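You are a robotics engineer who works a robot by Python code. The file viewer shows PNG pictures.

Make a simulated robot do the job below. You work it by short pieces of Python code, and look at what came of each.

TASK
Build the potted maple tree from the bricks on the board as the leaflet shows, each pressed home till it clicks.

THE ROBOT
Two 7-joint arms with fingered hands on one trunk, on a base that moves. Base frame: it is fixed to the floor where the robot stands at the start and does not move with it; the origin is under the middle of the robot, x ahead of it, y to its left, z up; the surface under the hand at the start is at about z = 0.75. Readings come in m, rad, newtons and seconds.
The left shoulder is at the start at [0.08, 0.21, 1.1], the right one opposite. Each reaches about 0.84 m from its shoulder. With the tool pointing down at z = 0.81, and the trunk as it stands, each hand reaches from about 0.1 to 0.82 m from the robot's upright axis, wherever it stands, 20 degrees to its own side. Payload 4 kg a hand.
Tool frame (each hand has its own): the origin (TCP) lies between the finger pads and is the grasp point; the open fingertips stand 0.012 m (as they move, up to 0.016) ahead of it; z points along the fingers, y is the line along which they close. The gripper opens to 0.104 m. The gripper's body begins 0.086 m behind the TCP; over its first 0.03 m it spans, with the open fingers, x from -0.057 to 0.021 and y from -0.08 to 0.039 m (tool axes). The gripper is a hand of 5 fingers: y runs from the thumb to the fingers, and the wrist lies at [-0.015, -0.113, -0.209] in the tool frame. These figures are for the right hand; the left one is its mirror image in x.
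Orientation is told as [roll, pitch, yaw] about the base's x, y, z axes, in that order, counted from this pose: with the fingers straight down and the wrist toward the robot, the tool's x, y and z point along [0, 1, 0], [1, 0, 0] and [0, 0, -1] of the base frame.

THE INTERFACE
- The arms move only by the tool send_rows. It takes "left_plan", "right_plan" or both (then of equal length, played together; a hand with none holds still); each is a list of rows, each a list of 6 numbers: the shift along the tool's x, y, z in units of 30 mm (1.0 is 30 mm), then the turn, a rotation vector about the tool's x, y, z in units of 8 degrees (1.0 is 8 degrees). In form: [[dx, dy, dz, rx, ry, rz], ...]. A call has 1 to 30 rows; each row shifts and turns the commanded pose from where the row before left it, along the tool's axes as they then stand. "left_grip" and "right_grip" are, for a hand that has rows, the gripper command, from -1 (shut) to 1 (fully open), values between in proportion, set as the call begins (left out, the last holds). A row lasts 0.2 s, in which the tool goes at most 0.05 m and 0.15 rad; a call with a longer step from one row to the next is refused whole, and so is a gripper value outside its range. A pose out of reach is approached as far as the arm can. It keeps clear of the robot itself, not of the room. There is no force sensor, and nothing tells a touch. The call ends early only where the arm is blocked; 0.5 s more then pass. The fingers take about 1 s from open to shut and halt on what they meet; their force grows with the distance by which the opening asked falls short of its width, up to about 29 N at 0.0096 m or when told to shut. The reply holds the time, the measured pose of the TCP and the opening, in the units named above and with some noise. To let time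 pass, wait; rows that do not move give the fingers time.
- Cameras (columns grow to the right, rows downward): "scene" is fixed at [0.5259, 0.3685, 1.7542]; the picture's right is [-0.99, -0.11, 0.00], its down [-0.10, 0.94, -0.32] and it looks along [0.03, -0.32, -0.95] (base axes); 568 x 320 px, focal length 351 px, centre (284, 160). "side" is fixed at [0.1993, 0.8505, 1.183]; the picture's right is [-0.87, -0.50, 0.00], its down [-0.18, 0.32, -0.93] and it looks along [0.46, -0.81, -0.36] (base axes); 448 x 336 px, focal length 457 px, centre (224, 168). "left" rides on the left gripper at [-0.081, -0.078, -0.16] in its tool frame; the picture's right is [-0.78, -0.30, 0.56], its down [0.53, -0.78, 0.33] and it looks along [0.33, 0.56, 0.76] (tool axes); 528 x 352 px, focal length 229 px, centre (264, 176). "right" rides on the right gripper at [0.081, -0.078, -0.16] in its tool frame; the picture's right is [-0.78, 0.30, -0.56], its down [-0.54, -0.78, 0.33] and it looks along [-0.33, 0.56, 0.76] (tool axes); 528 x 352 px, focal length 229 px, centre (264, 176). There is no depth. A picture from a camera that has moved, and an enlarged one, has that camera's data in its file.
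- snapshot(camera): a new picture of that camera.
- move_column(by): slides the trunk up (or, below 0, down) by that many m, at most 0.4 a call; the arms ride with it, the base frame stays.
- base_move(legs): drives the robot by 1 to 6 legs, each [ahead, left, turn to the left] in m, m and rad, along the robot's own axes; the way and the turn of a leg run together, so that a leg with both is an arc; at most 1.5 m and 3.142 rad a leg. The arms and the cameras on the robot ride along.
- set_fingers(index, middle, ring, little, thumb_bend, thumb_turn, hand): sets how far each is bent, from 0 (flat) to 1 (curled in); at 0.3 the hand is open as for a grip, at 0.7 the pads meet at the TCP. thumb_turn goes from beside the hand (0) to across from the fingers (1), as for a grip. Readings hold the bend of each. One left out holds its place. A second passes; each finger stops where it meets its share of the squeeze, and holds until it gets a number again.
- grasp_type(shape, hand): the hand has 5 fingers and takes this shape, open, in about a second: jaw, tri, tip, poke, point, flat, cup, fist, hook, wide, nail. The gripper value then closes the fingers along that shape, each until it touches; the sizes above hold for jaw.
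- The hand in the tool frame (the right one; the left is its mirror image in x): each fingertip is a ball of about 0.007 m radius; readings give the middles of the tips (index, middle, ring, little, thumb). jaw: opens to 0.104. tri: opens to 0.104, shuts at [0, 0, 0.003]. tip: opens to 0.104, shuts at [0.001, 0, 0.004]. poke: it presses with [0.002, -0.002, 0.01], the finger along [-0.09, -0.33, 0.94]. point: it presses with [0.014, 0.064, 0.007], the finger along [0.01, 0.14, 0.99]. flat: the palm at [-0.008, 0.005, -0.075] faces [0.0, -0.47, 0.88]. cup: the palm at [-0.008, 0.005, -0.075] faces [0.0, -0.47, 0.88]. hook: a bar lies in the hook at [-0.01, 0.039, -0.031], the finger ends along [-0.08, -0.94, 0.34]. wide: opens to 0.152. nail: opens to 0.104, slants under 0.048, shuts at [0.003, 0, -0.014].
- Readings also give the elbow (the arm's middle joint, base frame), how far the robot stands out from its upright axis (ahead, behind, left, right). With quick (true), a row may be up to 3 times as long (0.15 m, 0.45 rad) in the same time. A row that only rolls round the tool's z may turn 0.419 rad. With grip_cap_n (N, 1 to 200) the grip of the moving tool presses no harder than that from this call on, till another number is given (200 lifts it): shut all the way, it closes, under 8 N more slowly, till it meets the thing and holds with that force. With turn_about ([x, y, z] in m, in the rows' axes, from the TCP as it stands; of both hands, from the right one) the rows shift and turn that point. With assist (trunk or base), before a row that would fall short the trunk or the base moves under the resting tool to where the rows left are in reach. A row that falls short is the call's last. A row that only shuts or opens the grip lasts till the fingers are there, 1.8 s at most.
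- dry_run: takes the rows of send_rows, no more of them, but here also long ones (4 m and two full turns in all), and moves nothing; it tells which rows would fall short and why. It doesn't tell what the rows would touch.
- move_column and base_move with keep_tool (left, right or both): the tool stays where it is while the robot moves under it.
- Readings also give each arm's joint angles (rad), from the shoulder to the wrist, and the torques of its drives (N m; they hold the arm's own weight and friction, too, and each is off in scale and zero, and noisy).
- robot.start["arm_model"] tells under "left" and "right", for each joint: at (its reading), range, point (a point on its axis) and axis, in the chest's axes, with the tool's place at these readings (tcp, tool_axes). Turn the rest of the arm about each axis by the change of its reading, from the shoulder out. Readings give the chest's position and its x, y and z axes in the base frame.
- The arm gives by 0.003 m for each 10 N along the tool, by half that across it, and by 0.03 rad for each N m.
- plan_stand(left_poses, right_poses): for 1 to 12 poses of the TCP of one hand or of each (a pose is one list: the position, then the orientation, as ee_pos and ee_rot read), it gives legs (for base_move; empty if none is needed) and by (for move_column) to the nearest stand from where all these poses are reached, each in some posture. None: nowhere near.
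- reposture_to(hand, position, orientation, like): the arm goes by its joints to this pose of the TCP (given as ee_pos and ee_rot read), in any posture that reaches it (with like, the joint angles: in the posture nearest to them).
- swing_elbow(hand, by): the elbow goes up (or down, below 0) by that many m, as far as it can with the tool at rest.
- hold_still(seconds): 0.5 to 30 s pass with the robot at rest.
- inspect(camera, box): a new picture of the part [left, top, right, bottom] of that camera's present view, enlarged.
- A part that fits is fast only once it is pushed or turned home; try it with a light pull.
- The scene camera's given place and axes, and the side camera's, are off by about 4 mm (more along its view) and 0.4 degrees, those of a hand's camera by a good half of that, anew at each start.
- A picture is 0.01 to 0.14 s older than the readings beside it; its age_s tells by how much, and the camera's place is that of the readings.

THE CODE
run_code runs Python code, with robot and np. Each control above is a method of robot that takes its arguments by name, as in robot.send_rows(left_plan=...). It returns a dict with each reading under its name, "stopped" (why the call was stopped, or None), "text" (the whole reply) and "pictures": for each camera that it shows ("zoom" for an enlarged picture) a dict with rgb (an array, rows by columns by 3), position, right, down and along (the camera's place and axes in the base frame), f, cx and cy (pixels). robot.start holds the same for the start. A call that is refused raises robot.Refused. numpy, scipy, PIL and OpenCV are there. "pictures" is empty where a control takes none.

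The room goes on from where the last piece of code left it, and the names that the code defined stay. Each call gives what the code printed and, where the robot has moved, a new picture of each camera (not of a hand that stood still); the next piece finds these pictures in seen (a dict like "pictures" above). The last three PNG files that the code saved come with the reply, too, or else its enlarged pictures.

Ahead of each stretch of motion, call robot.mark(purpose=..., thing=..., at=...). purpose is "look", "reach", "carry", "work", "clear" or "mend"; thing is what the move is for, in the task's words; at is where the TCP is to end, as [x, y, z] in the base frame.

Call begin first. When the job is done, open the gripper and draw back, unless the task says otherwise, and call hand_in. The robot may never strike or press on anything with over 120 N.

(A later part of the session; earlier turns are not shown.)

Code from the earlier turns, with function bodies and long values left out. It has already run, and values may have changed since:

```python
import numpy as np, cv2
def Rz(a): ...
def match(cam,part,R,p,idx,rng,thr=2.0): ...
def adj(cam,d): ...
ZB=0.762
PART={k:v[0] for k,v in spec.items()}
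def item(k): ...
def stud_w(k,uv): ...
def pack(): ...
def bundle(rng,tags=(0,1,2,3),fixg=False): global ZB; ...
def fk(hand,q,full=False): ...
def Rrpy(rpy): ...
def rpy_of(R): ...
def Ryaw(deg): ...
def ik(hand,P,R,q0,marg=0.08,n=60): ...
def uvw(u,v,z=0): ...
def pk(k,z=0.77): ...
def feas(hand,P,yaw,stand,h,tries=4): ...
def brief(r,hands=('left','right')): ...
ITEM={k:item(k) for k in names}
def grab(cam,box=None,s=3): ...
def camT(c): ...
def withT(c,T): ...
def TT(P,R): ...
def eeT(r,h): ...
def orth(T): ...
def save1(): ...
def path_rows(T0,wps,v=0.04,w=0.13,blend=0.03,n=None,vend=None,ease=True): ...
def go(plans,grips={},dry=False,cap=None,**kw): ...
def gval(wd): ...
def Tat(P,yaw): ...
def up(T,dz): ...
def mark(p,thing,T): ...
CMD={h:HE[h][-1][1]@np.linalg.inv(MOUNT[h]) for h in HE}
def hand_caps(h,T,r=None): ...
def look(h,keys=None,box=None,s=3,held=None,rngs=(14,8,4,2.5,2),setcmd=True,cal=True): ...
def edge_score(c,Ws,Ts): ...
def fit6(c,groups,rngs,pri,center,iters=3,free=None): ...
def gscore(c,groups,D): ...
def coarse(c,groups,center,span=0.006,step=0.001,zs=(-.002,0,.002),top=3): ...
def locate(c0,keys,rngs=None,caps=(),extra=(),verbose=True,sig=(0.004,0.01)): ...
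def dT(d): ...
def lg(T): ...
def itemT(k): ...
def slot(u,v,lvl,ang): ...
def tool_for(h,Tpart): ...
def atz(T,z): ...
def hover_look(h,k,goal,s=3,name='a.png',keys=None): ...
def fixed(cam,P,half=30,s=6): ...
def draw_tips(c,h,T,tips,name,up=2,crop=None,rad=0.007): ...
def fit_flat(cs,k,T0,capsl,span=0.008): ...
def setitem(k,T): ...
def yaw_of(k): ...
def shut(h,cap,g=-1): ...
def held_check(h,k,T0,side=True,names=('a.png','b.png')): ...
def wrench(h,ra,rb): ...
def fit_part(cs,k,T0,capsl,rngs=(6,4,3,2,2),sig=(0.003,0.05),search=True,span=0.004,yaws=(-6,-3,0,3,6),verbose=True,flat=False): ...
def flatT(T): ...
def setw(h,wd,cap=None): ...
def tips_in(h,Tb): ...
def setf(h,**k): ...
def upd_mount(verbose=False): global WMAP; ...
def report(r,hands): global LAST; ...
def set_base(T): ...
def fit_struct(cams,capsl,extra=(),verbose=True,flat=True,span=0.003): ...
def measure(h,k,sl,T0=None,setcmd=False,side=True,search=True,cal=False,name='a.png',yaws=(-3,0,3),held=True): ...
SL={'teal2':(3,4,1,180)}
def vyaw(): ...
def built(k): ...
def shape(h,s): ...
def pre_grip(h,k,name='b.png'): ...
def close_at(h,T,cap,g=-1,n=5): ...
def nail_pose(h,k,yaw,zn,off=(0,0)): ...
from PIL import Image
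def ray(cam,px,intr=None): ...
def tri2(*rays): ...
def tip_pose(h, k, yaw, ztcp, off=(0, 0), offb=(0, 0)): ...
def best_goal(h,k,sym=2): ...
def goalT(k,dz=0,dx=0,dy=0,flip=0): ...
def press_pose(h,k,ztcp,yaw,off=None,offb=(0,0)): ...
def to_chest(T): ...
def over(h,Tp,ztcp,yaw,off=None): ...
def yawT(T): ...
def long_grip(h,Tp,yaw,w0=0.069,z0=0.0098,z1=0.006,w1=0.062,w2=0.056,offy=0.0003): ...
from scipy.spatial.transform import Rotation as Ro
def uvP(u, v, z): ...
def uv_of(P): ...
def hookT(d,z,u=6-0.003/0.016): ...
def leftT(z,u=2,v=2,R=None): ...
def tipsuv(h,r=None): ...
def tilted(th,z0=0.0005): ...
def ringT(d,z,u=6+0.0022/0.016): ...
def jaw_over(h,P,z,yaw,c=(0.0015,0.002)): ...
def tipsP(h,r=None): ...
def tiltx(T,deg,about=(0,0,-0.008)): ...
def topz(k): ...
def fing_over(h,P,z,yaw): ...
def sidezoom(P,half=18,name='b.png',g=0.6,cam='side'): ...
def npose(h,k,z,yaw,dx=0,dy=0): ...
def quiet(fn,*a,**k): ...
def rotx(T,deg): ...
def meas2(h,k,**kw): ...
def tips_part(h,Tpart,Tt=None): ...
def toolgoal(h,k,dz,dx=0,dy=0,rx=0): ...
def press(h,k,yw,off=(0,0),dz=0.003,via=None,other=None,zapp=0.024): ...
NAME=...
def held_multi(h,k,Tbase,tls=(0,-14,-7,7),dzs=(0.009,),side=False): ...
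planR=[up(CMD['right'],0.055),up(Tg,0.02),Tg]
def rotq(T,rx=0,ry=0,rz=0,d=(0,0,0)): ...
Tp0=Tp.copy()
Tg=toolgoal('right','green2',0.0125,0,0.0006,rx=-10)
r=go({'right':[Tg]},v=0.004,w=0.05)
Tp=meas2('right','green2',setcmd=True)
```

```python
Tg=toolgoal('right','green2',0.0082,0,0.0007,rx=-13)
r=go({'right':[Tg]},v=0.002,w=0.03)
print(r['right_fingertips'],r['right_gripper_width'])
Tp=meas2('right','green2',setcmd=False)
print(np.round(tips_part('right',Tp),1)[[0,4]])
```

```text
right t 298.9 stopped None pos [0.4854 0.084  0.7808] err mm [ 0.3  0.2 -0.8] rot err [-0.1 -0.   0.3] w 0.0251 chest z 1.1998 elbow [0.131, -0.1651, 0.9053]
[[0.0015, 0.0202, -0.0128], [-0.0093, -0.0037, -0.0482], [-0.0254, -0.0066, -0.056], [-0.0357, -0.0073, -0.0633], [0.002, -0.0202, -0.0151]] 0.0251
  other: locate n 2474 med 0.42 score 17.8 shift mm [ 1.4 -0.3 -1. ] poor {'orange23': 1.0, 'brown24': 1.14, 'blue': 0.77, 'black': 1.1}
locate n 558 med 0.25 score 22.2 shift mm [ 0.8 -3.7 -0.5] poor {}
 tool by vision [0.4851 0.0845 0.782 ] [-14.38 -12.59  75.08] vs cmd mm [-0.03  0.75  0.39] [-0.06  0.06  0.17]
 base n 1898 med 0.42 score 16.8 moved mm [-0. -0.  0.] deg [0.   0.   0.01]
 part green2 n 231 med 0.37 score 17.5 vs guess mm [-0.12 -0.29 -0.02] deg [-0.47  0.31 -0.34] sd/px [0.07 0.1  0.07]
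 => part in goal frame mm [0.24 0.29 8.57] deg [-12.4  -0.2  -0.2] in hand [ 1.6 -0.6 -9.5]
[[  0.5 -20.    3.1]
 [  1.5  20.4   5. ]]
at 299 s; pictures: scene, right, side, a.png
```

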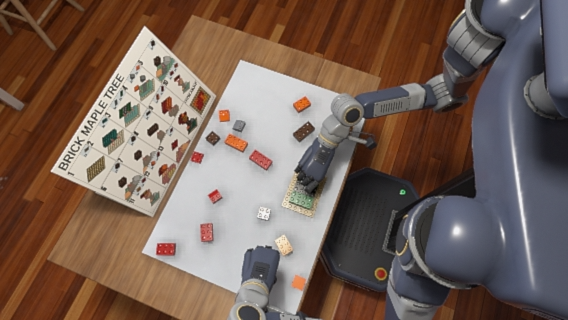

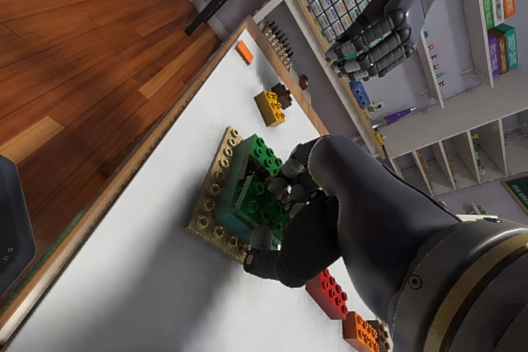

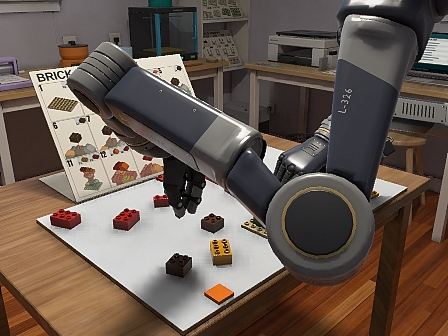

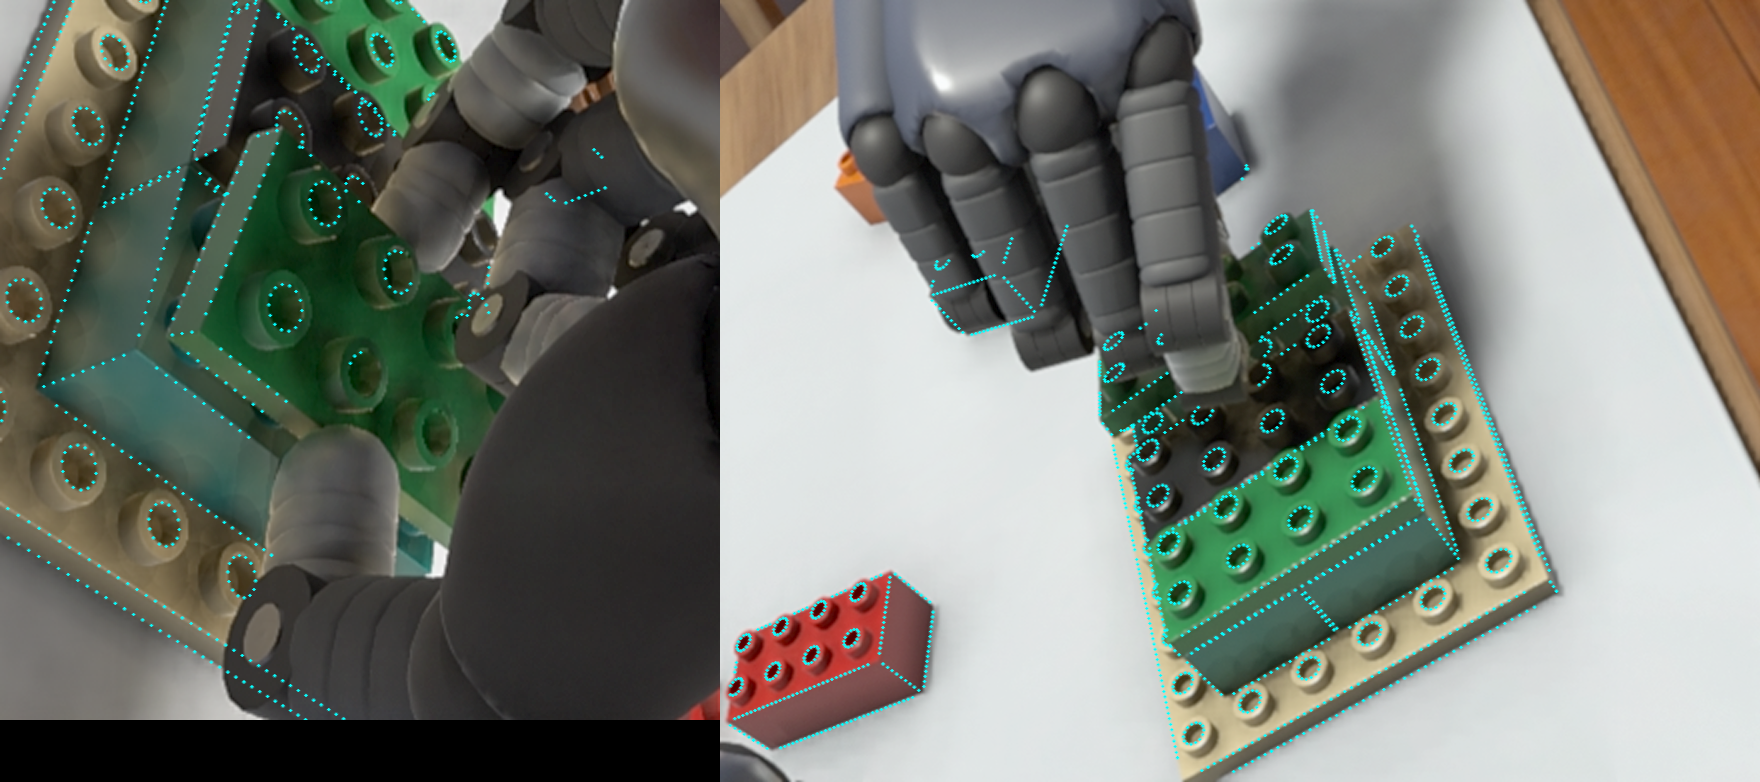

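```python
mark('clear',NAME['green2'],CMD['right'])
r=setw('right',0.0345)
Tp=meas2('right','green2',T0=goalT('green2',0.0038),held=False)
print(np.round(tips_part('right',Tp),1)[[0,4]])
```

```text
right t 299.7 stopped None pos [0.4855 0.0841 0.7809] err mm [ 0.4  0.3 -0.7] rot err [-0.1 -0.   0.3] w 0.0336 chest z 1.1998 elbow [0.131, -0.1651, 0.9053]
[[0.002, 0.0244, -0.0133], [-0.0084, -0.0038, -0.0465], [0.0024, -0.0251, -0.0149]] [0.68, 0.93, 0.95, 0.96, 0.49, 1.0] [-0.28, 5.02, 0.94, 5.49, 0.7, 0.59, -0.03]
  other: locate n 2461 med 0.42 score 17.4 shift mm [ 1.5 -0.3 -1. ] poor {'orange23': 0.87, 'brown24': 1.26, 'blue': 0.74, 'teal3': 0.86, 'black': 1.05}
locate n 559 med 0.26 score 22.2 shift mm [ 0.9 -3.7 -0.6] poor {}
 tool by vision [0.4852 0.0846 0.7821] [-14.36 -12.61  75.08] vs cmd mm [0.06 0.78 0.45] [-0.03  0.07  0.18]
 base n 1837 med 0.41 score 16.8 moved mm [ 0.02 -0.02  0.  ] deg [0. 0. 0.]
 part green2 n 254 med 0.53 score 15.8 vs guess mm [-0.15  0.12  0.27] deg [0.24 0.01 0.17] sd/px [0.07 0.08 0.07]
 => part in goal frame mm [ 0.2  -0.09  4.07] deg [-0.23 -0.07  0.17] in hand [ 2.8 -1.3 -5.1]
[[  1.1 -22.6  13. ]
 [  2.1  26.    3.8]]
at 300 s; pictures: scene, right, side, a.png
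```

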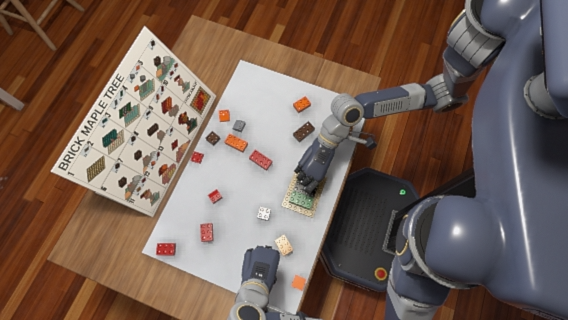

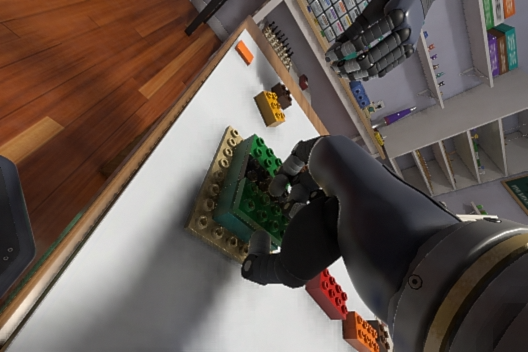

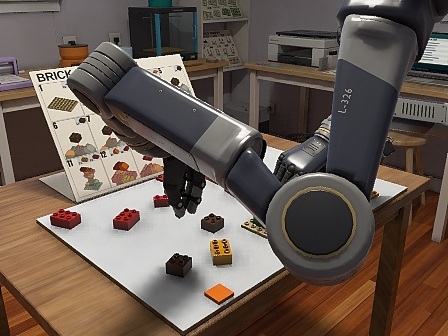

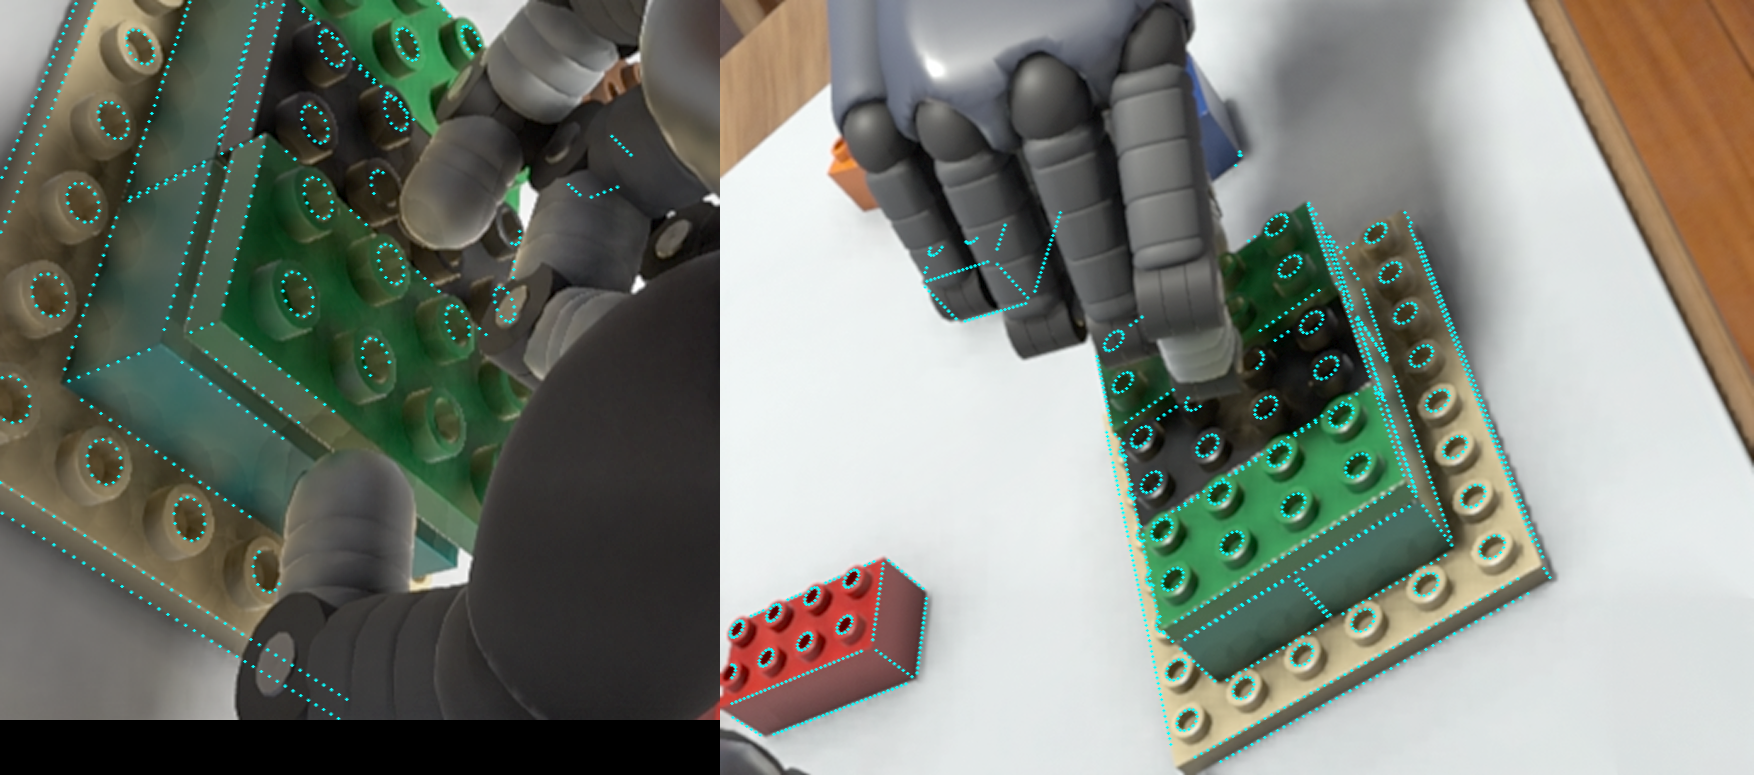

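```python
def bpose(h,k,z,yaw,px=0,py=0,tx=0.002):
    Tp_=itemT(k); P=(Tp_@np.array([px,py,0,1]))[:3]
    Tt=Tat([P[0],P[1],z],yaw)
    sx=-1 if h=='left' else 1
    Tt[:3,3]+=Tt[:3,0]*(-tx*sx)+Tt[:3,1]*0.0002
    return Tt
ygs=yawT(itemT('gslope'))+90
Th=bpose('right','gslope',ZB+0.028,ygs,px=-0.004)
mark('reach',NAME['gslope'],Th)
planR=[up(CMD['right'],0.05),up(Th,0.04),Th]
go({'right':planR},dry=True)
r=go({'right':planR},v=0.04,grips={})
r=press('left','green2',vyaw()-90)
Tp=measure('left','green2',SL['green2'],T0=goalT('green2',0.0005),held=False)
sidezoom(goalT('green2')[:3,3])
```

```text
11 rows; every row is in reach
right fingertips at the last pose, as now bent (base frame): [[0.711, -0.044, 0.801], [0.714, -0.074, 0.835], [0.728, -0.081, 0.844], [0.739, -0.085, 0.85], [0.698, -0.091, 0.803]]
right t 302.3 stopped None pos [ 0.7085 -0.0694  0.7832] err mm [ 0.7  0.3 -1.1] rot err [ 0.1 -0.1  0.4] w 0.0333 chest z 1.1983 elbow [0.3954, -0.0946, 0.9881]
left t 304.7 stopped None pos [0.4797 0.0916 0.8118] err mm [-1.  -0.5 -0.5] rot err [-0.2  0.1  0.2] w 0.0033 chest z 1.1986 elbow [0.3111, 0.3936, 0.922]
left t 306.2 stopped None pos [0.4806 0.0899 0.7992] err mm [-0.1 -2.2  7.9] rot err [-0.9 -0.4  0. ] w 0.0056 chest z 1.1977 elbow [0.3072, 0.3945, 0.9195]
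force [  0.2798  -1.7868 -26.3244] [[-0.0056, 0.006, 0.0026], [0.011, 0.0072, 0.0017]]
locate n 365 med 0.48 score 22.0 shift mm [ 0.9 -0.3  0. ] poor {}
 tool by vision [0.4801 0.0882 0.7995] [   0.52   -0.78 -104.87] vs cmd mm [-0.74 -3.91  8.27] [-0.89 -0.31  0.07]
 base n 1508 med 0.37 score 14.9 moved mm [ 0.26 -0.45  0.  ] deg [ 0.    0.   -0.01]
 part green2 n 123 med 0.22 score 14.8 vs guess mm [0.17 0.47 2.01] deg [ 5.38 -0.52  0.3 ] sd/px [0.07 0.21 0.18]
 => part in goal frame mm [ 0.32 -0.86  2.51] deg [-5.33 -0.88  0.31] in hand [ 2.1  3.8 15.2]
at 306 s; pictures: scene, right, left, side, a.png, b.png
```

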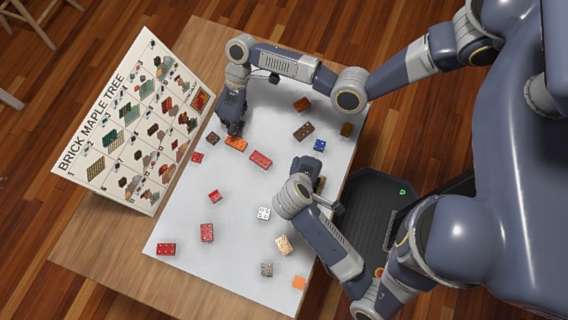

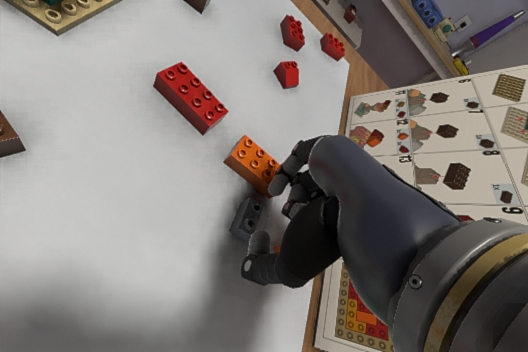

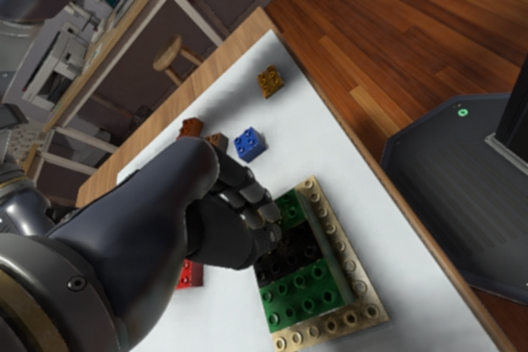

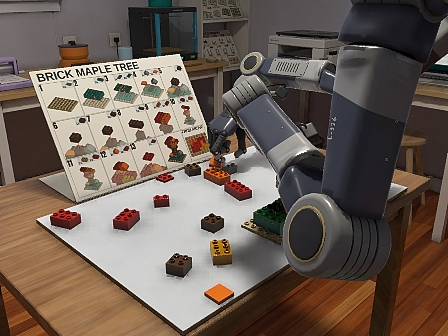

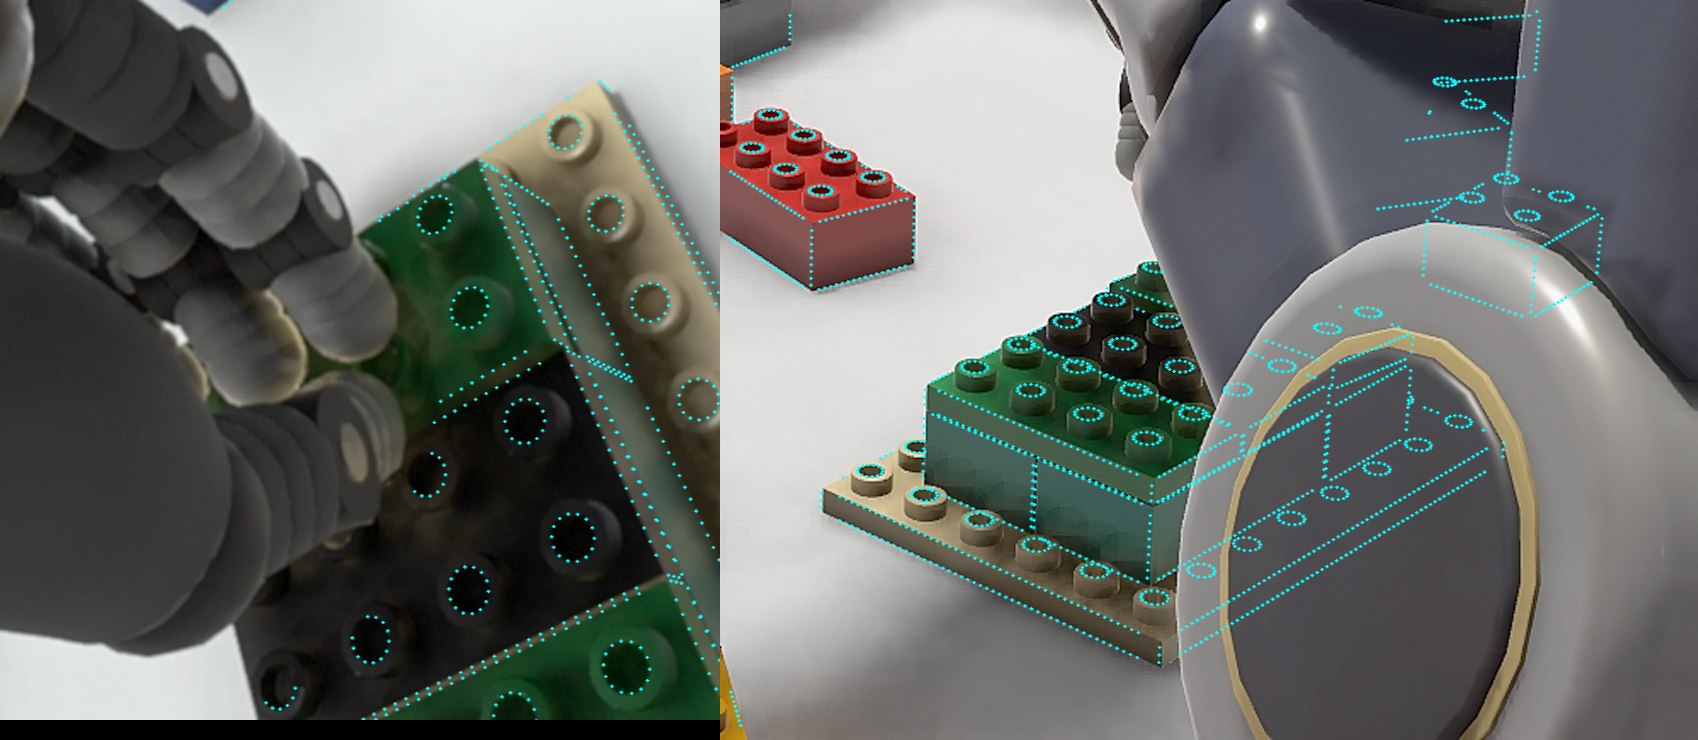

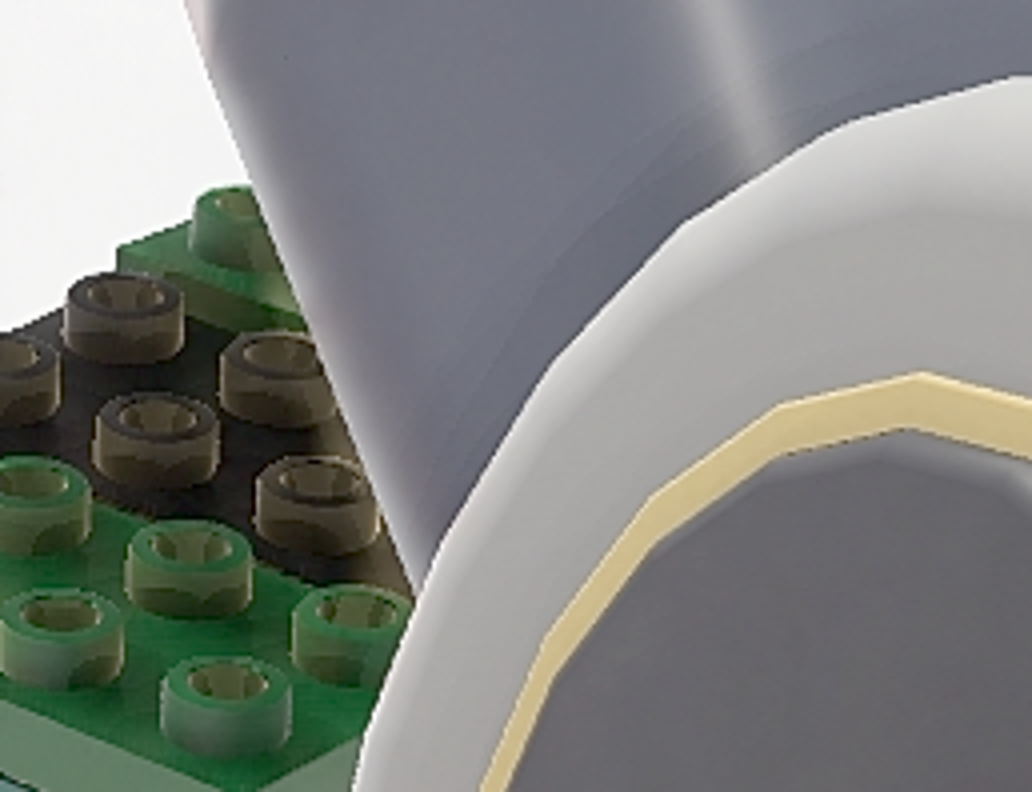

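```python
def tilt_about(T,deg,p=(0,0.0075,0.011)):
    Q=np.eye(4); R_=Ro.from_euler('x',deg,degrees=True).as_matrix(); Q[:3,:3]=R_; Q[:3,3]=np.array(p)-R_@np.array(p); return T@Q
def repress(h,k,yw,off,dz=0.003,tilt=0,zl=0.022):
    tz=topz(k); Pq=(goalT(k)@np.array([off[0],off[1],0,1]))[:3]
    Ta=CMD[h].copy(); Ta[2,3]=tz+zl
    Tb=tilt_about(fing_over(h,Pq,tz+zl,yw),tilt); Tc=tilt_about(fing_over(h,Pq,tz+dz,yw),tilt)
    mark('work',NAME.get(k,k),Tc)
    ra=go({h:[Ta,Tb]},v=0.009,blend=0.003)
    rb=go({h:[Tc]},v=0.006)
    print('force',wrench(h,ra,rb)[0],rb[h+'_fingertips'][:2],rb[h+'_fingertips'][4])
    return rb
r=repress('left','green2',vyaw()-90,(0,-0.008),dz=0.002,tilt=6)
Tp=measure('left','green2',SL['green2'],T0=goalT('green2',0.0005),held=False)
sidezoom(goalT('green2')[:3,3])
```

```text
left t 308.2 stopped None pos [0.4838 0.0988 0.8117] err mm [1.  0.5 0.7] rot err [-0.1 -0.   0.1] w 0.0043 chest z 1.1988 elbow [0.3303, 0.39, 0.9194]
left t 309.7 stopped None pos [0.4819 0.0953 0.8021] err mm [-0.9 -3.  11.1] rot err [-1.  -0.1  0.3] w 0.005 chest z 1.2002 elbow [0.3212, 0.3888, 0.9189]
force [  3.6085  -4.9228 -41.0841] [[-0.0066, 0.0041, 0.0021], [0.0107, 0.0065, 0.0032]] [0.0005, -0.0098, 0.0029]
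locate n 391 med 0.41 score 22.2 shift mm [-0.3 -0.2 -0.1] poor {}
 tool by vision [0.4814 0.0945 0.802 ] [   0.35    5.36 -104.59] vs cmd mm [-1.37 -3.8  11.02] [-0.71 -0.17  0.32]
 base n 1425 med 0.47 score 13.8 moved mm [-0.15  0.22  0.  ] deg [ 0.   -0.    0.02]
 part green2 n 100 med 0.19 score 12.1 vs guess mm [ 0.44 -0.68 -1.2 ] deg [-1.61 -1.4   0.22] sd/px [0.09 0.2  0.19]
 => part in goal frame mm [-0.79  0.72 -0.7 ] deg [1.19 1.76 0.19] in hand [ 3.3 13.7 19.7]
at 310 s; pictures: scene, left, side, a.png, b.png
```

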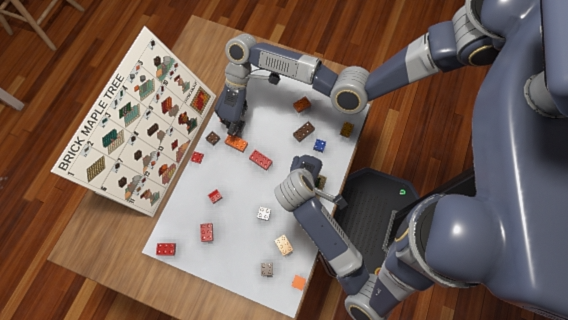

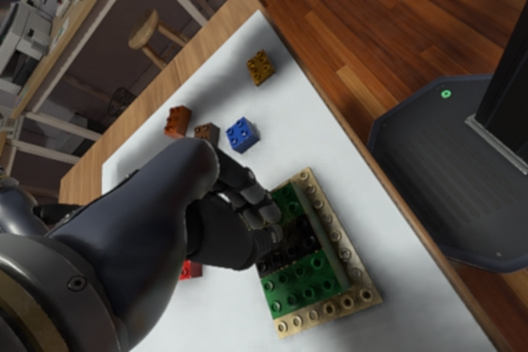

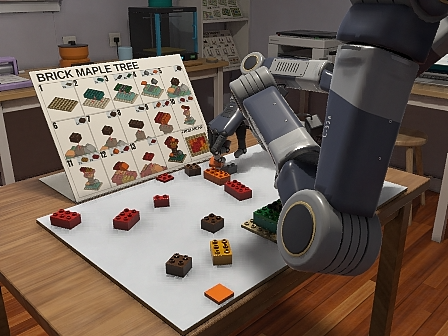

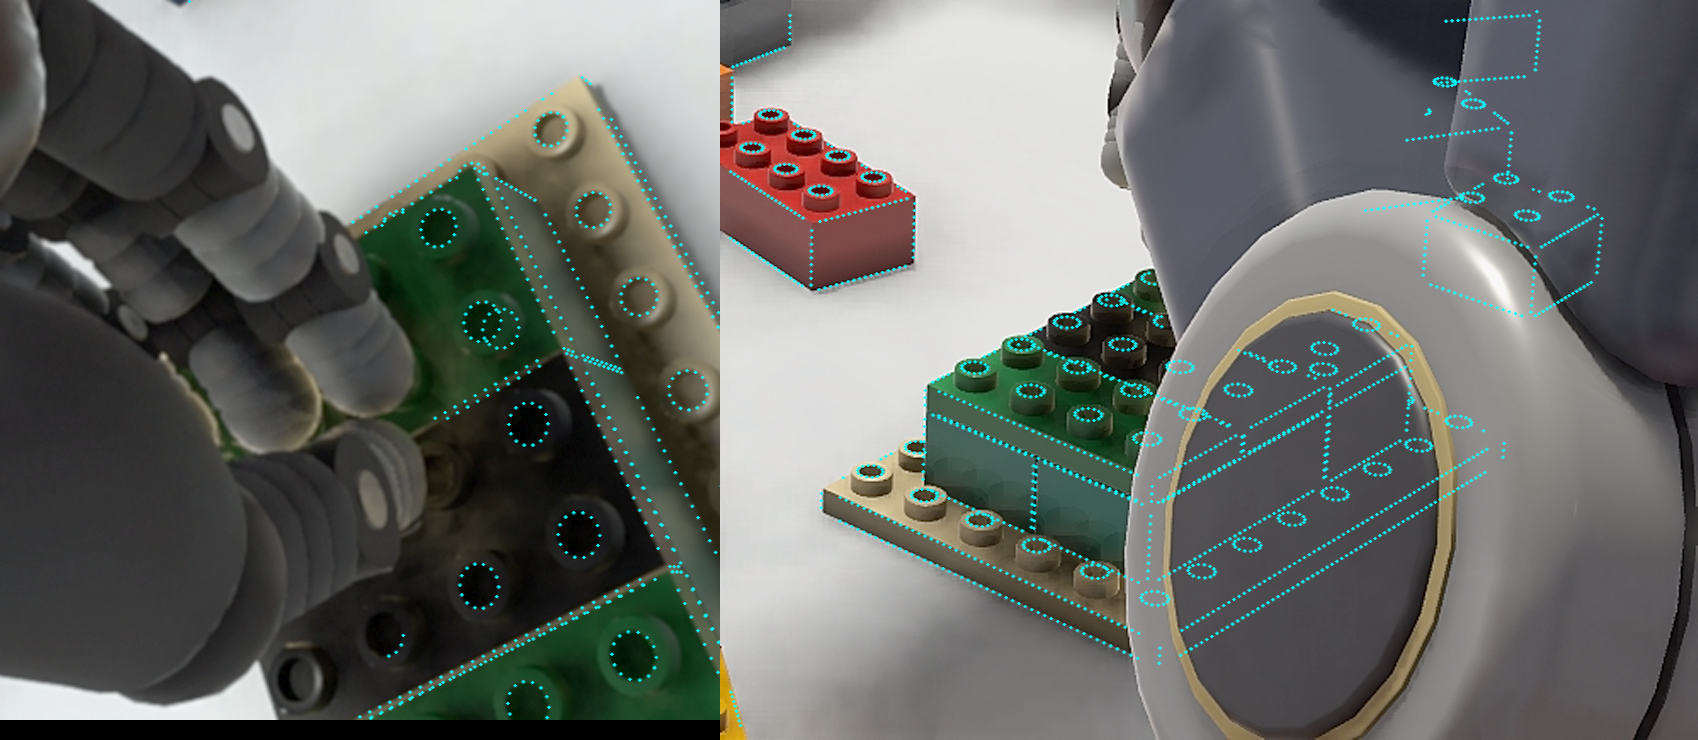

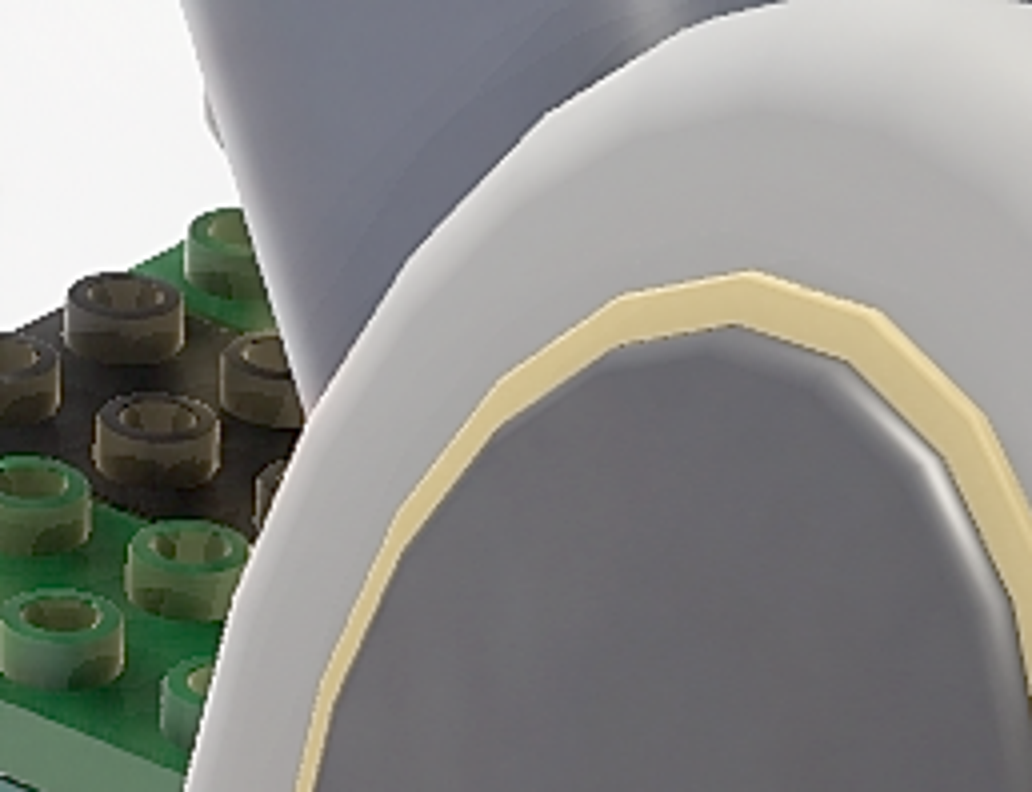

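```python
built('green2')
yt=yawT(itemT('tile'))-180
print(yt)
ThL=npose('left','tile',ZB+0.03,yt)
ThR=bpose('right','gslope',ZB+0.046,ygs,px=-0.004,tx=0.001)
Ta=CMD['left'].copy(); Ta[2,3]=0.84
go({'left':[Ta,up(ThL,0.05),ThL],'right':[ThR]},dry=True)
mark('reach',NAME['tile'],ThL)
r=go({'left':[Ta,up(ThL,0.05),ThL],'right':[ThR]},v=0.04)
r=shape('right','tip')
r=shape('left','nail')
r=go({'left':[npose('left','tile',ZB+0.012,yt)],'right':[bpose('right','gslope',ZB+0.038,ygs,px=-0.004,tx=0.001)]},grips={'left':gval(0.037),'right':gval(0.037)},cap=200,n=8)
print(r['left_fingertips'],r['left_gripper_width'])
print(r['right_fingertips'],r['right_gripper_width'])
```

```text
-105.89074961354127
11 rows; every row is in reach
left fingertips at the last pose, as now bent (base frame): [[0.475, 0.362, 0.787], [0.49, 0.355, 0.786], [0.505, 0.349, 0.789], [0.52, 0.341, 0.801], [0.484, 0.374, 0.786]]
right fingertips at the last pose, as now bent (base frame): [[0.71, -0.044, 0.819], [0.713, -0.074, 0.853], [0.727, -0.081, 0.862], [0.738, -0.085, 0.868], [0.697, -0.091, 0.821]]
left t 313.0 stopped None pos [0.4837 0.3636 0.7857] err mm [-0.9  0.2 -0.6] rot err [-0.1 -0.   0.1] w 0.0053 chest z 1.1971 elbow [0.2726, 0.5742, 1.1263]
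right t 313.0 stopped None pos [ 0.7081 -0.0689  0.8026] err mm [1.3 0.6 0.3] rot err [ 0.1 -0.2  0.4] w 0.0333 chest z 1.1971 elbow [0.4023, -0.0943, 0.9898]
right t 313.9 stopped None pos [ 0.7081 -0.0689  0.8025] err mm [1.3 0.6 0.2] rot err [ 0.1 -0.2  0.4] w 0.093 chest z 1.1971 elbow [0.4017, -0.0914, 0.9888]
left t 314.9 stopped None pos [0.4838 0.3635 0.7858] err mm [-0.8  0.1 -0.5] rot err [-0.1 -0.   0.1] w 0.0941 chest z 1.1971 elbow [0.2726, 0.5742, 1.1263]
left t 317.0 stopped None pos [0.4837 0.3633 0.7679] err mm [-0.9 -0.1 -0.4] rot err [-0.1 -0.   0.1] w 0.037 chest z 1.1971 elbow [0.2763, 0.5749, 1.1186]
right t 317.0 stopped None pos [ 0.708  -0.0686  0.7946] err mm [1.2 0.9 0.3] rot err [ 0.1 -0.2  0.4] w 0.0366 chest z 1.1971 elbow [0.4029, -0.0941, 0.9901]
[[-0.002, 0.0255, -0.0146], [0.009, -0.0038, -0.0466], [0.025, -0.0063, -0.0551], [0.0372, -0.0085, -0.0617], [-0.0012, -0.0266, -0.0156]] 0.037
[[-0.0003, 0.0257, 0.0042], [-0.0084, -0.0038, -0.0465], [-0.0254, -0.0066, -0.056], [-0.0366, -0.0075, -0.0618], [-0.0003, -0.0265, 0.003]] 0.0366
at 317 s; pictures: scene, right, left, side
```

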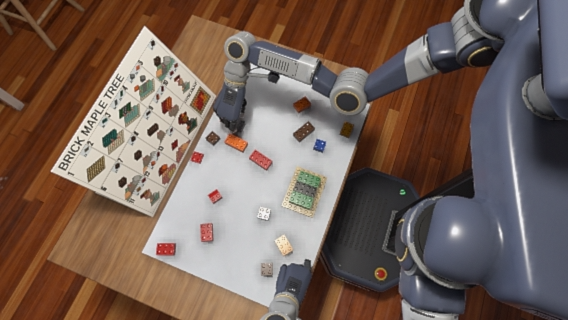

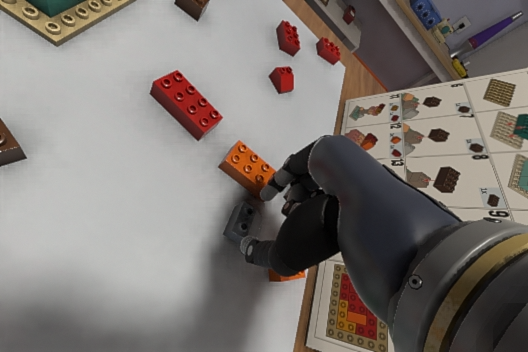

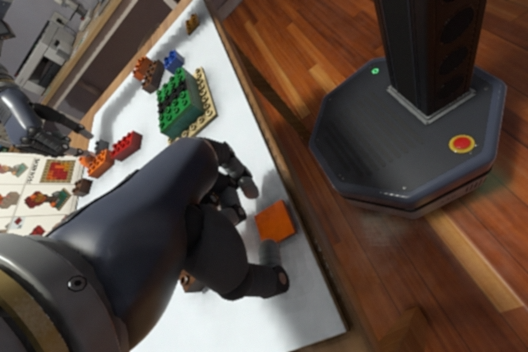

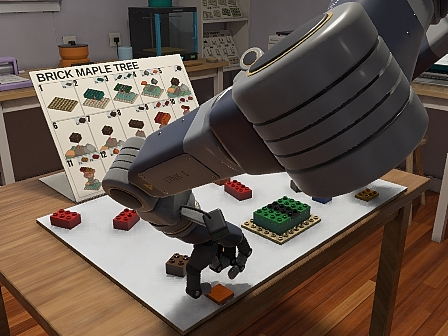

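```python
_,s=quiet(pre_grip,'left','tile'); print(s)
_,s=quiet(pre_grip,'right','gslope'); print(s)
sidezoom(goalT('black')[:3,3],half=30,name='a.png')
c_=grab('right',[200,130,330,280],6); Image.fromarray(np.clip((c_['rgb']/255.)**0.7*255,0,255).astype('uint8')).save('b.png')
sidezoom(itemT('gslope')[:3,3],half=25,name='c.png',cam='scene')
```

```text
locate n 551 med 0.5 score 18.8 shift mm [-0.1  2.1  0.2] poor {'base': 0.71, 'teal3': 1.09, 'green1': 0.9}
 tool by vision [0.4833 0.3636 0.7682] [   0.4     0.08 -105.7 ] vs cmd mm [-1.41  0.16 -0.07] [-0.03 -0.41  0.19]
 part tile n 141 med 0.42 score 18.4 vs guess mm [-0.31 -0.51  0.  ] deg [-0.    0.    0.33] sd/px [0.04 0.05 0.  ]
 part in hand mm [-0.8 -0.  11.9]
 tips in part frame mm [[-25.6, 1.4, 26.5], [3.7, -9.4, 58.6], [26.5, 0.5, 27.6]]

locate n 1349 med 0.16 score 22.9 shift mm [ 0.9 -2.4  0.3] poor {}
 tool by vision [ 0.7079 -0.0676  0.7944] [-0.1  -0.16 74.51] vs cmd mm [1.11 1.83 0.1 ] [ 0.13 -0.14  0.26]
 part gslope n 149 med 0.3 score 11.2 vs guess mm [0.06 0.33 0.  ] deg [0.   0.   0.18] sd/px [0.05 0.08 0.  ]
 part in hand mm [-2.3 -2.  38.1]
 tips in part frame mm [[-2.1, 27.6, 34.0], [5.9, -2.0, 84.6], [-2.0, -24.6, 35.0]]
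at 317 s; pictures: a.png, b.png, c.png
```

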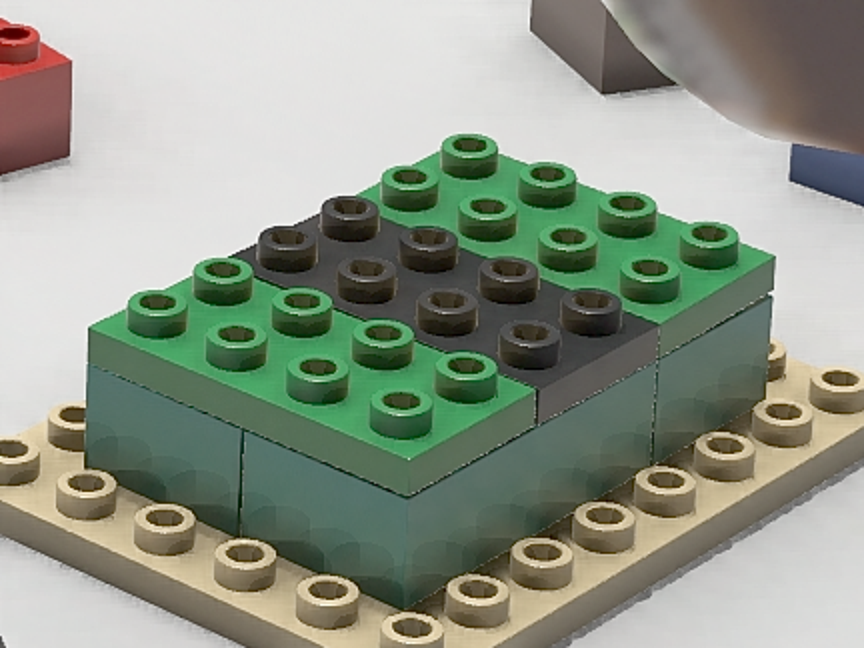

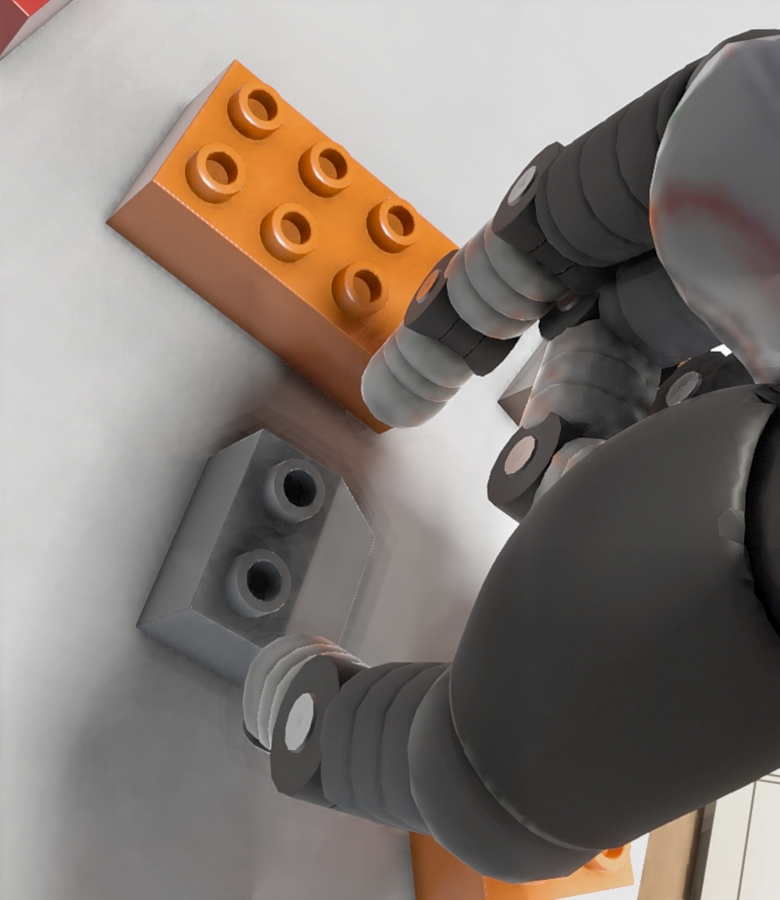

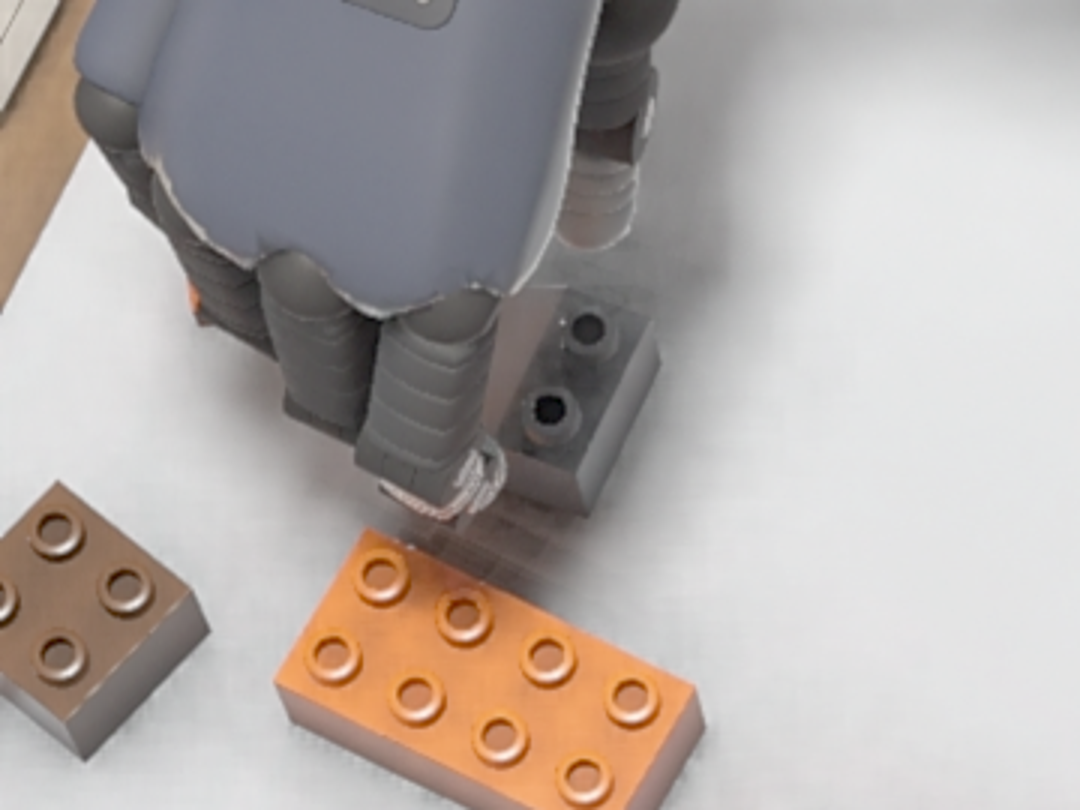

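```python
def check_built(keys,cams=None,verbose=False):
    cs=cams or [fixed('side',goalT('black')[:3,3],half=45,s=6)]
    out={}
    for k in keys:
        it=ITEM.pop(k)
        try:
            T_,s=quiet(fit_part,cs,k,goalT(k),[[] for _ in cs],search=False,rngs=(4,3,2,2))
        finally: ITEM[k]=it
        if isinstance(T_,tuple): T_=T_[0]
        D_=np.linalg.inv(goalT(k))@T_
        nx,ny,_k=PART[k]
        cor=[(D_@np.array([sx*nx*0.008,sy*ny*0.008,0,1]))[2]*1000 for sx,sy in((1,1),(1,-1),(-1,-1),(-1,1))]
        print(k,np.round(D_[:3,3]*1000,2),'corners(++,+-,--,-+)',np.round(cor,2),s.strip()[:50])
        out[k]=T_
    return out
cS=fixed('side',goalT('black')[:3,3],half=45,s=6)
cS=locate(cS,['base','teal1','teal2','teal3','black','green1'],rngs=(4,3,2,2))
_=check_built(['green1','black','green2'],[cS])
c_=fixed('side',uvP(7,1,0.0256+ZB) if False else (goalT('green2')@np.array([0.03,0.0,0,1]))[:3],half=10,s=6)
im=np.clip((c_['rgb']/255.)**0.6*255,0,255).astype('uint8'); Image.fromarray(im).resize((im.shape[1]*7,im.shape[0]*7),Image.BICUBIC).save('a.png')
```

```text
locate n 1067 med 0.28 score 21.5 shift mm [ 2.9  0.8 -2.2] poor {}
green1 [-0.74  1.11 -0.54] corners(++,+-,--,-+) [-0.37 -0.44 -0.72 -0.65] part green1 n 232 med 0.17 score 23.6 vs guess mm 
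black [-1.7   2.24  1.45] corners(++,+-,--,-+) [1.3  1.51 1.6  1.39] part black n 188 med 0.48 score 20.3 vs guess mm [
green2 [-0.43  0.63  0.06] corners(++,+-,--,-+) [ 0.59 -0.49 -0.48  0.6 ] part green2 n 188 med 0.23 score 22.8 vs guess mm
at 317 s; pictures: a.png
```

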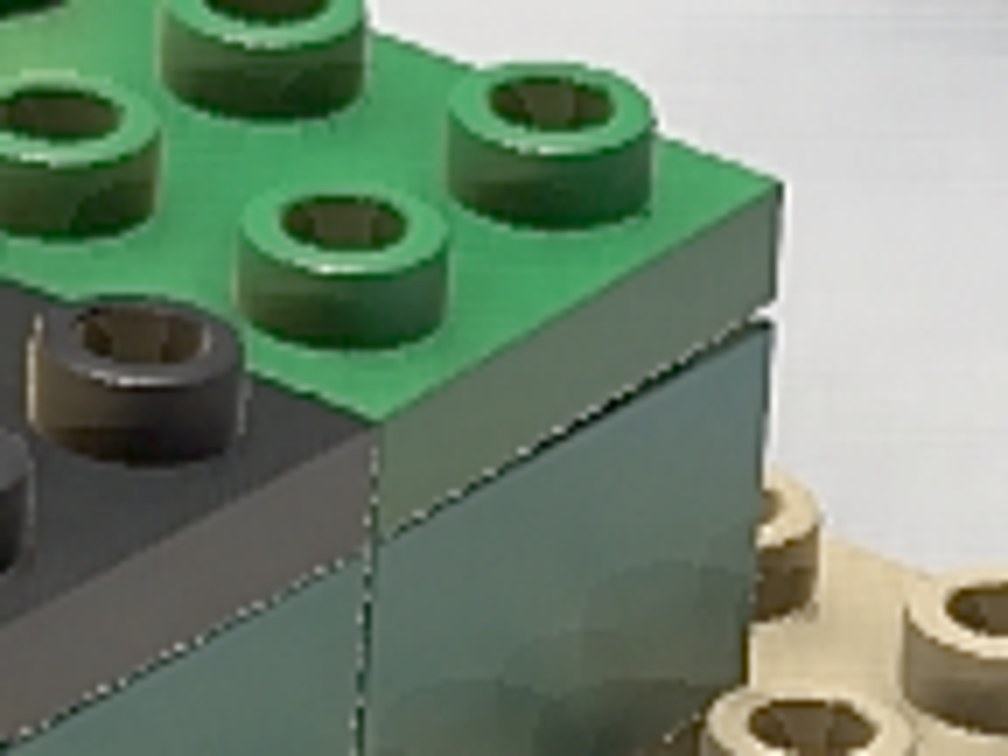

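```python
yt=yawT(itemT('tile'))-180
Tl=npose('left','tile',ZB-0.0095,yt,dy=0.0002)
mark('reach',NAME['tile'],Tl)
r=go({'left':[npose('left','tile',ZB+0.002,yt,dy=0.0002),Tl]},v=0.006)
print(r['left_fingertips'],r['left_gripper_width'])
keep=CMD['left'].copy()
_,s=quiet(pre_grip,'left','tile'); print(s)
```

```text
left t 318.5 stopped None pos [0.4864 0.3619 0.7473] err mm [ 2.1 -0.8  0.5] rot err [-0.3  0.  -0.1] w 0.0385 chest z 1.1972 elbow [0.2794, 0.5701, 1.102]
[[-0.0024, 0.0261, -0.0144], [0.009, -0.0038, -0.0466], [0.025, -0.0063, -0.0551], [0.0372, -0.0085, -0.0617], [-0.0012, -0.0266, -0.0156]] 0.0385
locate n 353 med 0.58 score 22.0 shift mm [-1.7  0.9 -2.9] poor {'base': 0.76}
 tool by vision [0.4865 0.3607 0.7466] [   1.08   -0.34 -105.83] vs cmd mm [ 2.21 -2.05 -0.21] [-0.62 -0.95 -0.26]
 part tile n 99 med 0.23 score 14.2 vs guess mm [0.08 0.   0.  ] deg [-0.   -0.   -0.23] sd/px [0.04 0.07 0.  ]
 part in hand mm [-4.4 -1.9 -9.8]
 tips in part frame mm [[-28.0, -1.9, 4.8], [2.1, -12.7, 37.0], [24.7, -3.1, 5.7]]
at 318 s; pictures: scene, left, side, 3820_zoom.png, 3821_zoom.png, 3824_zoom.png
```

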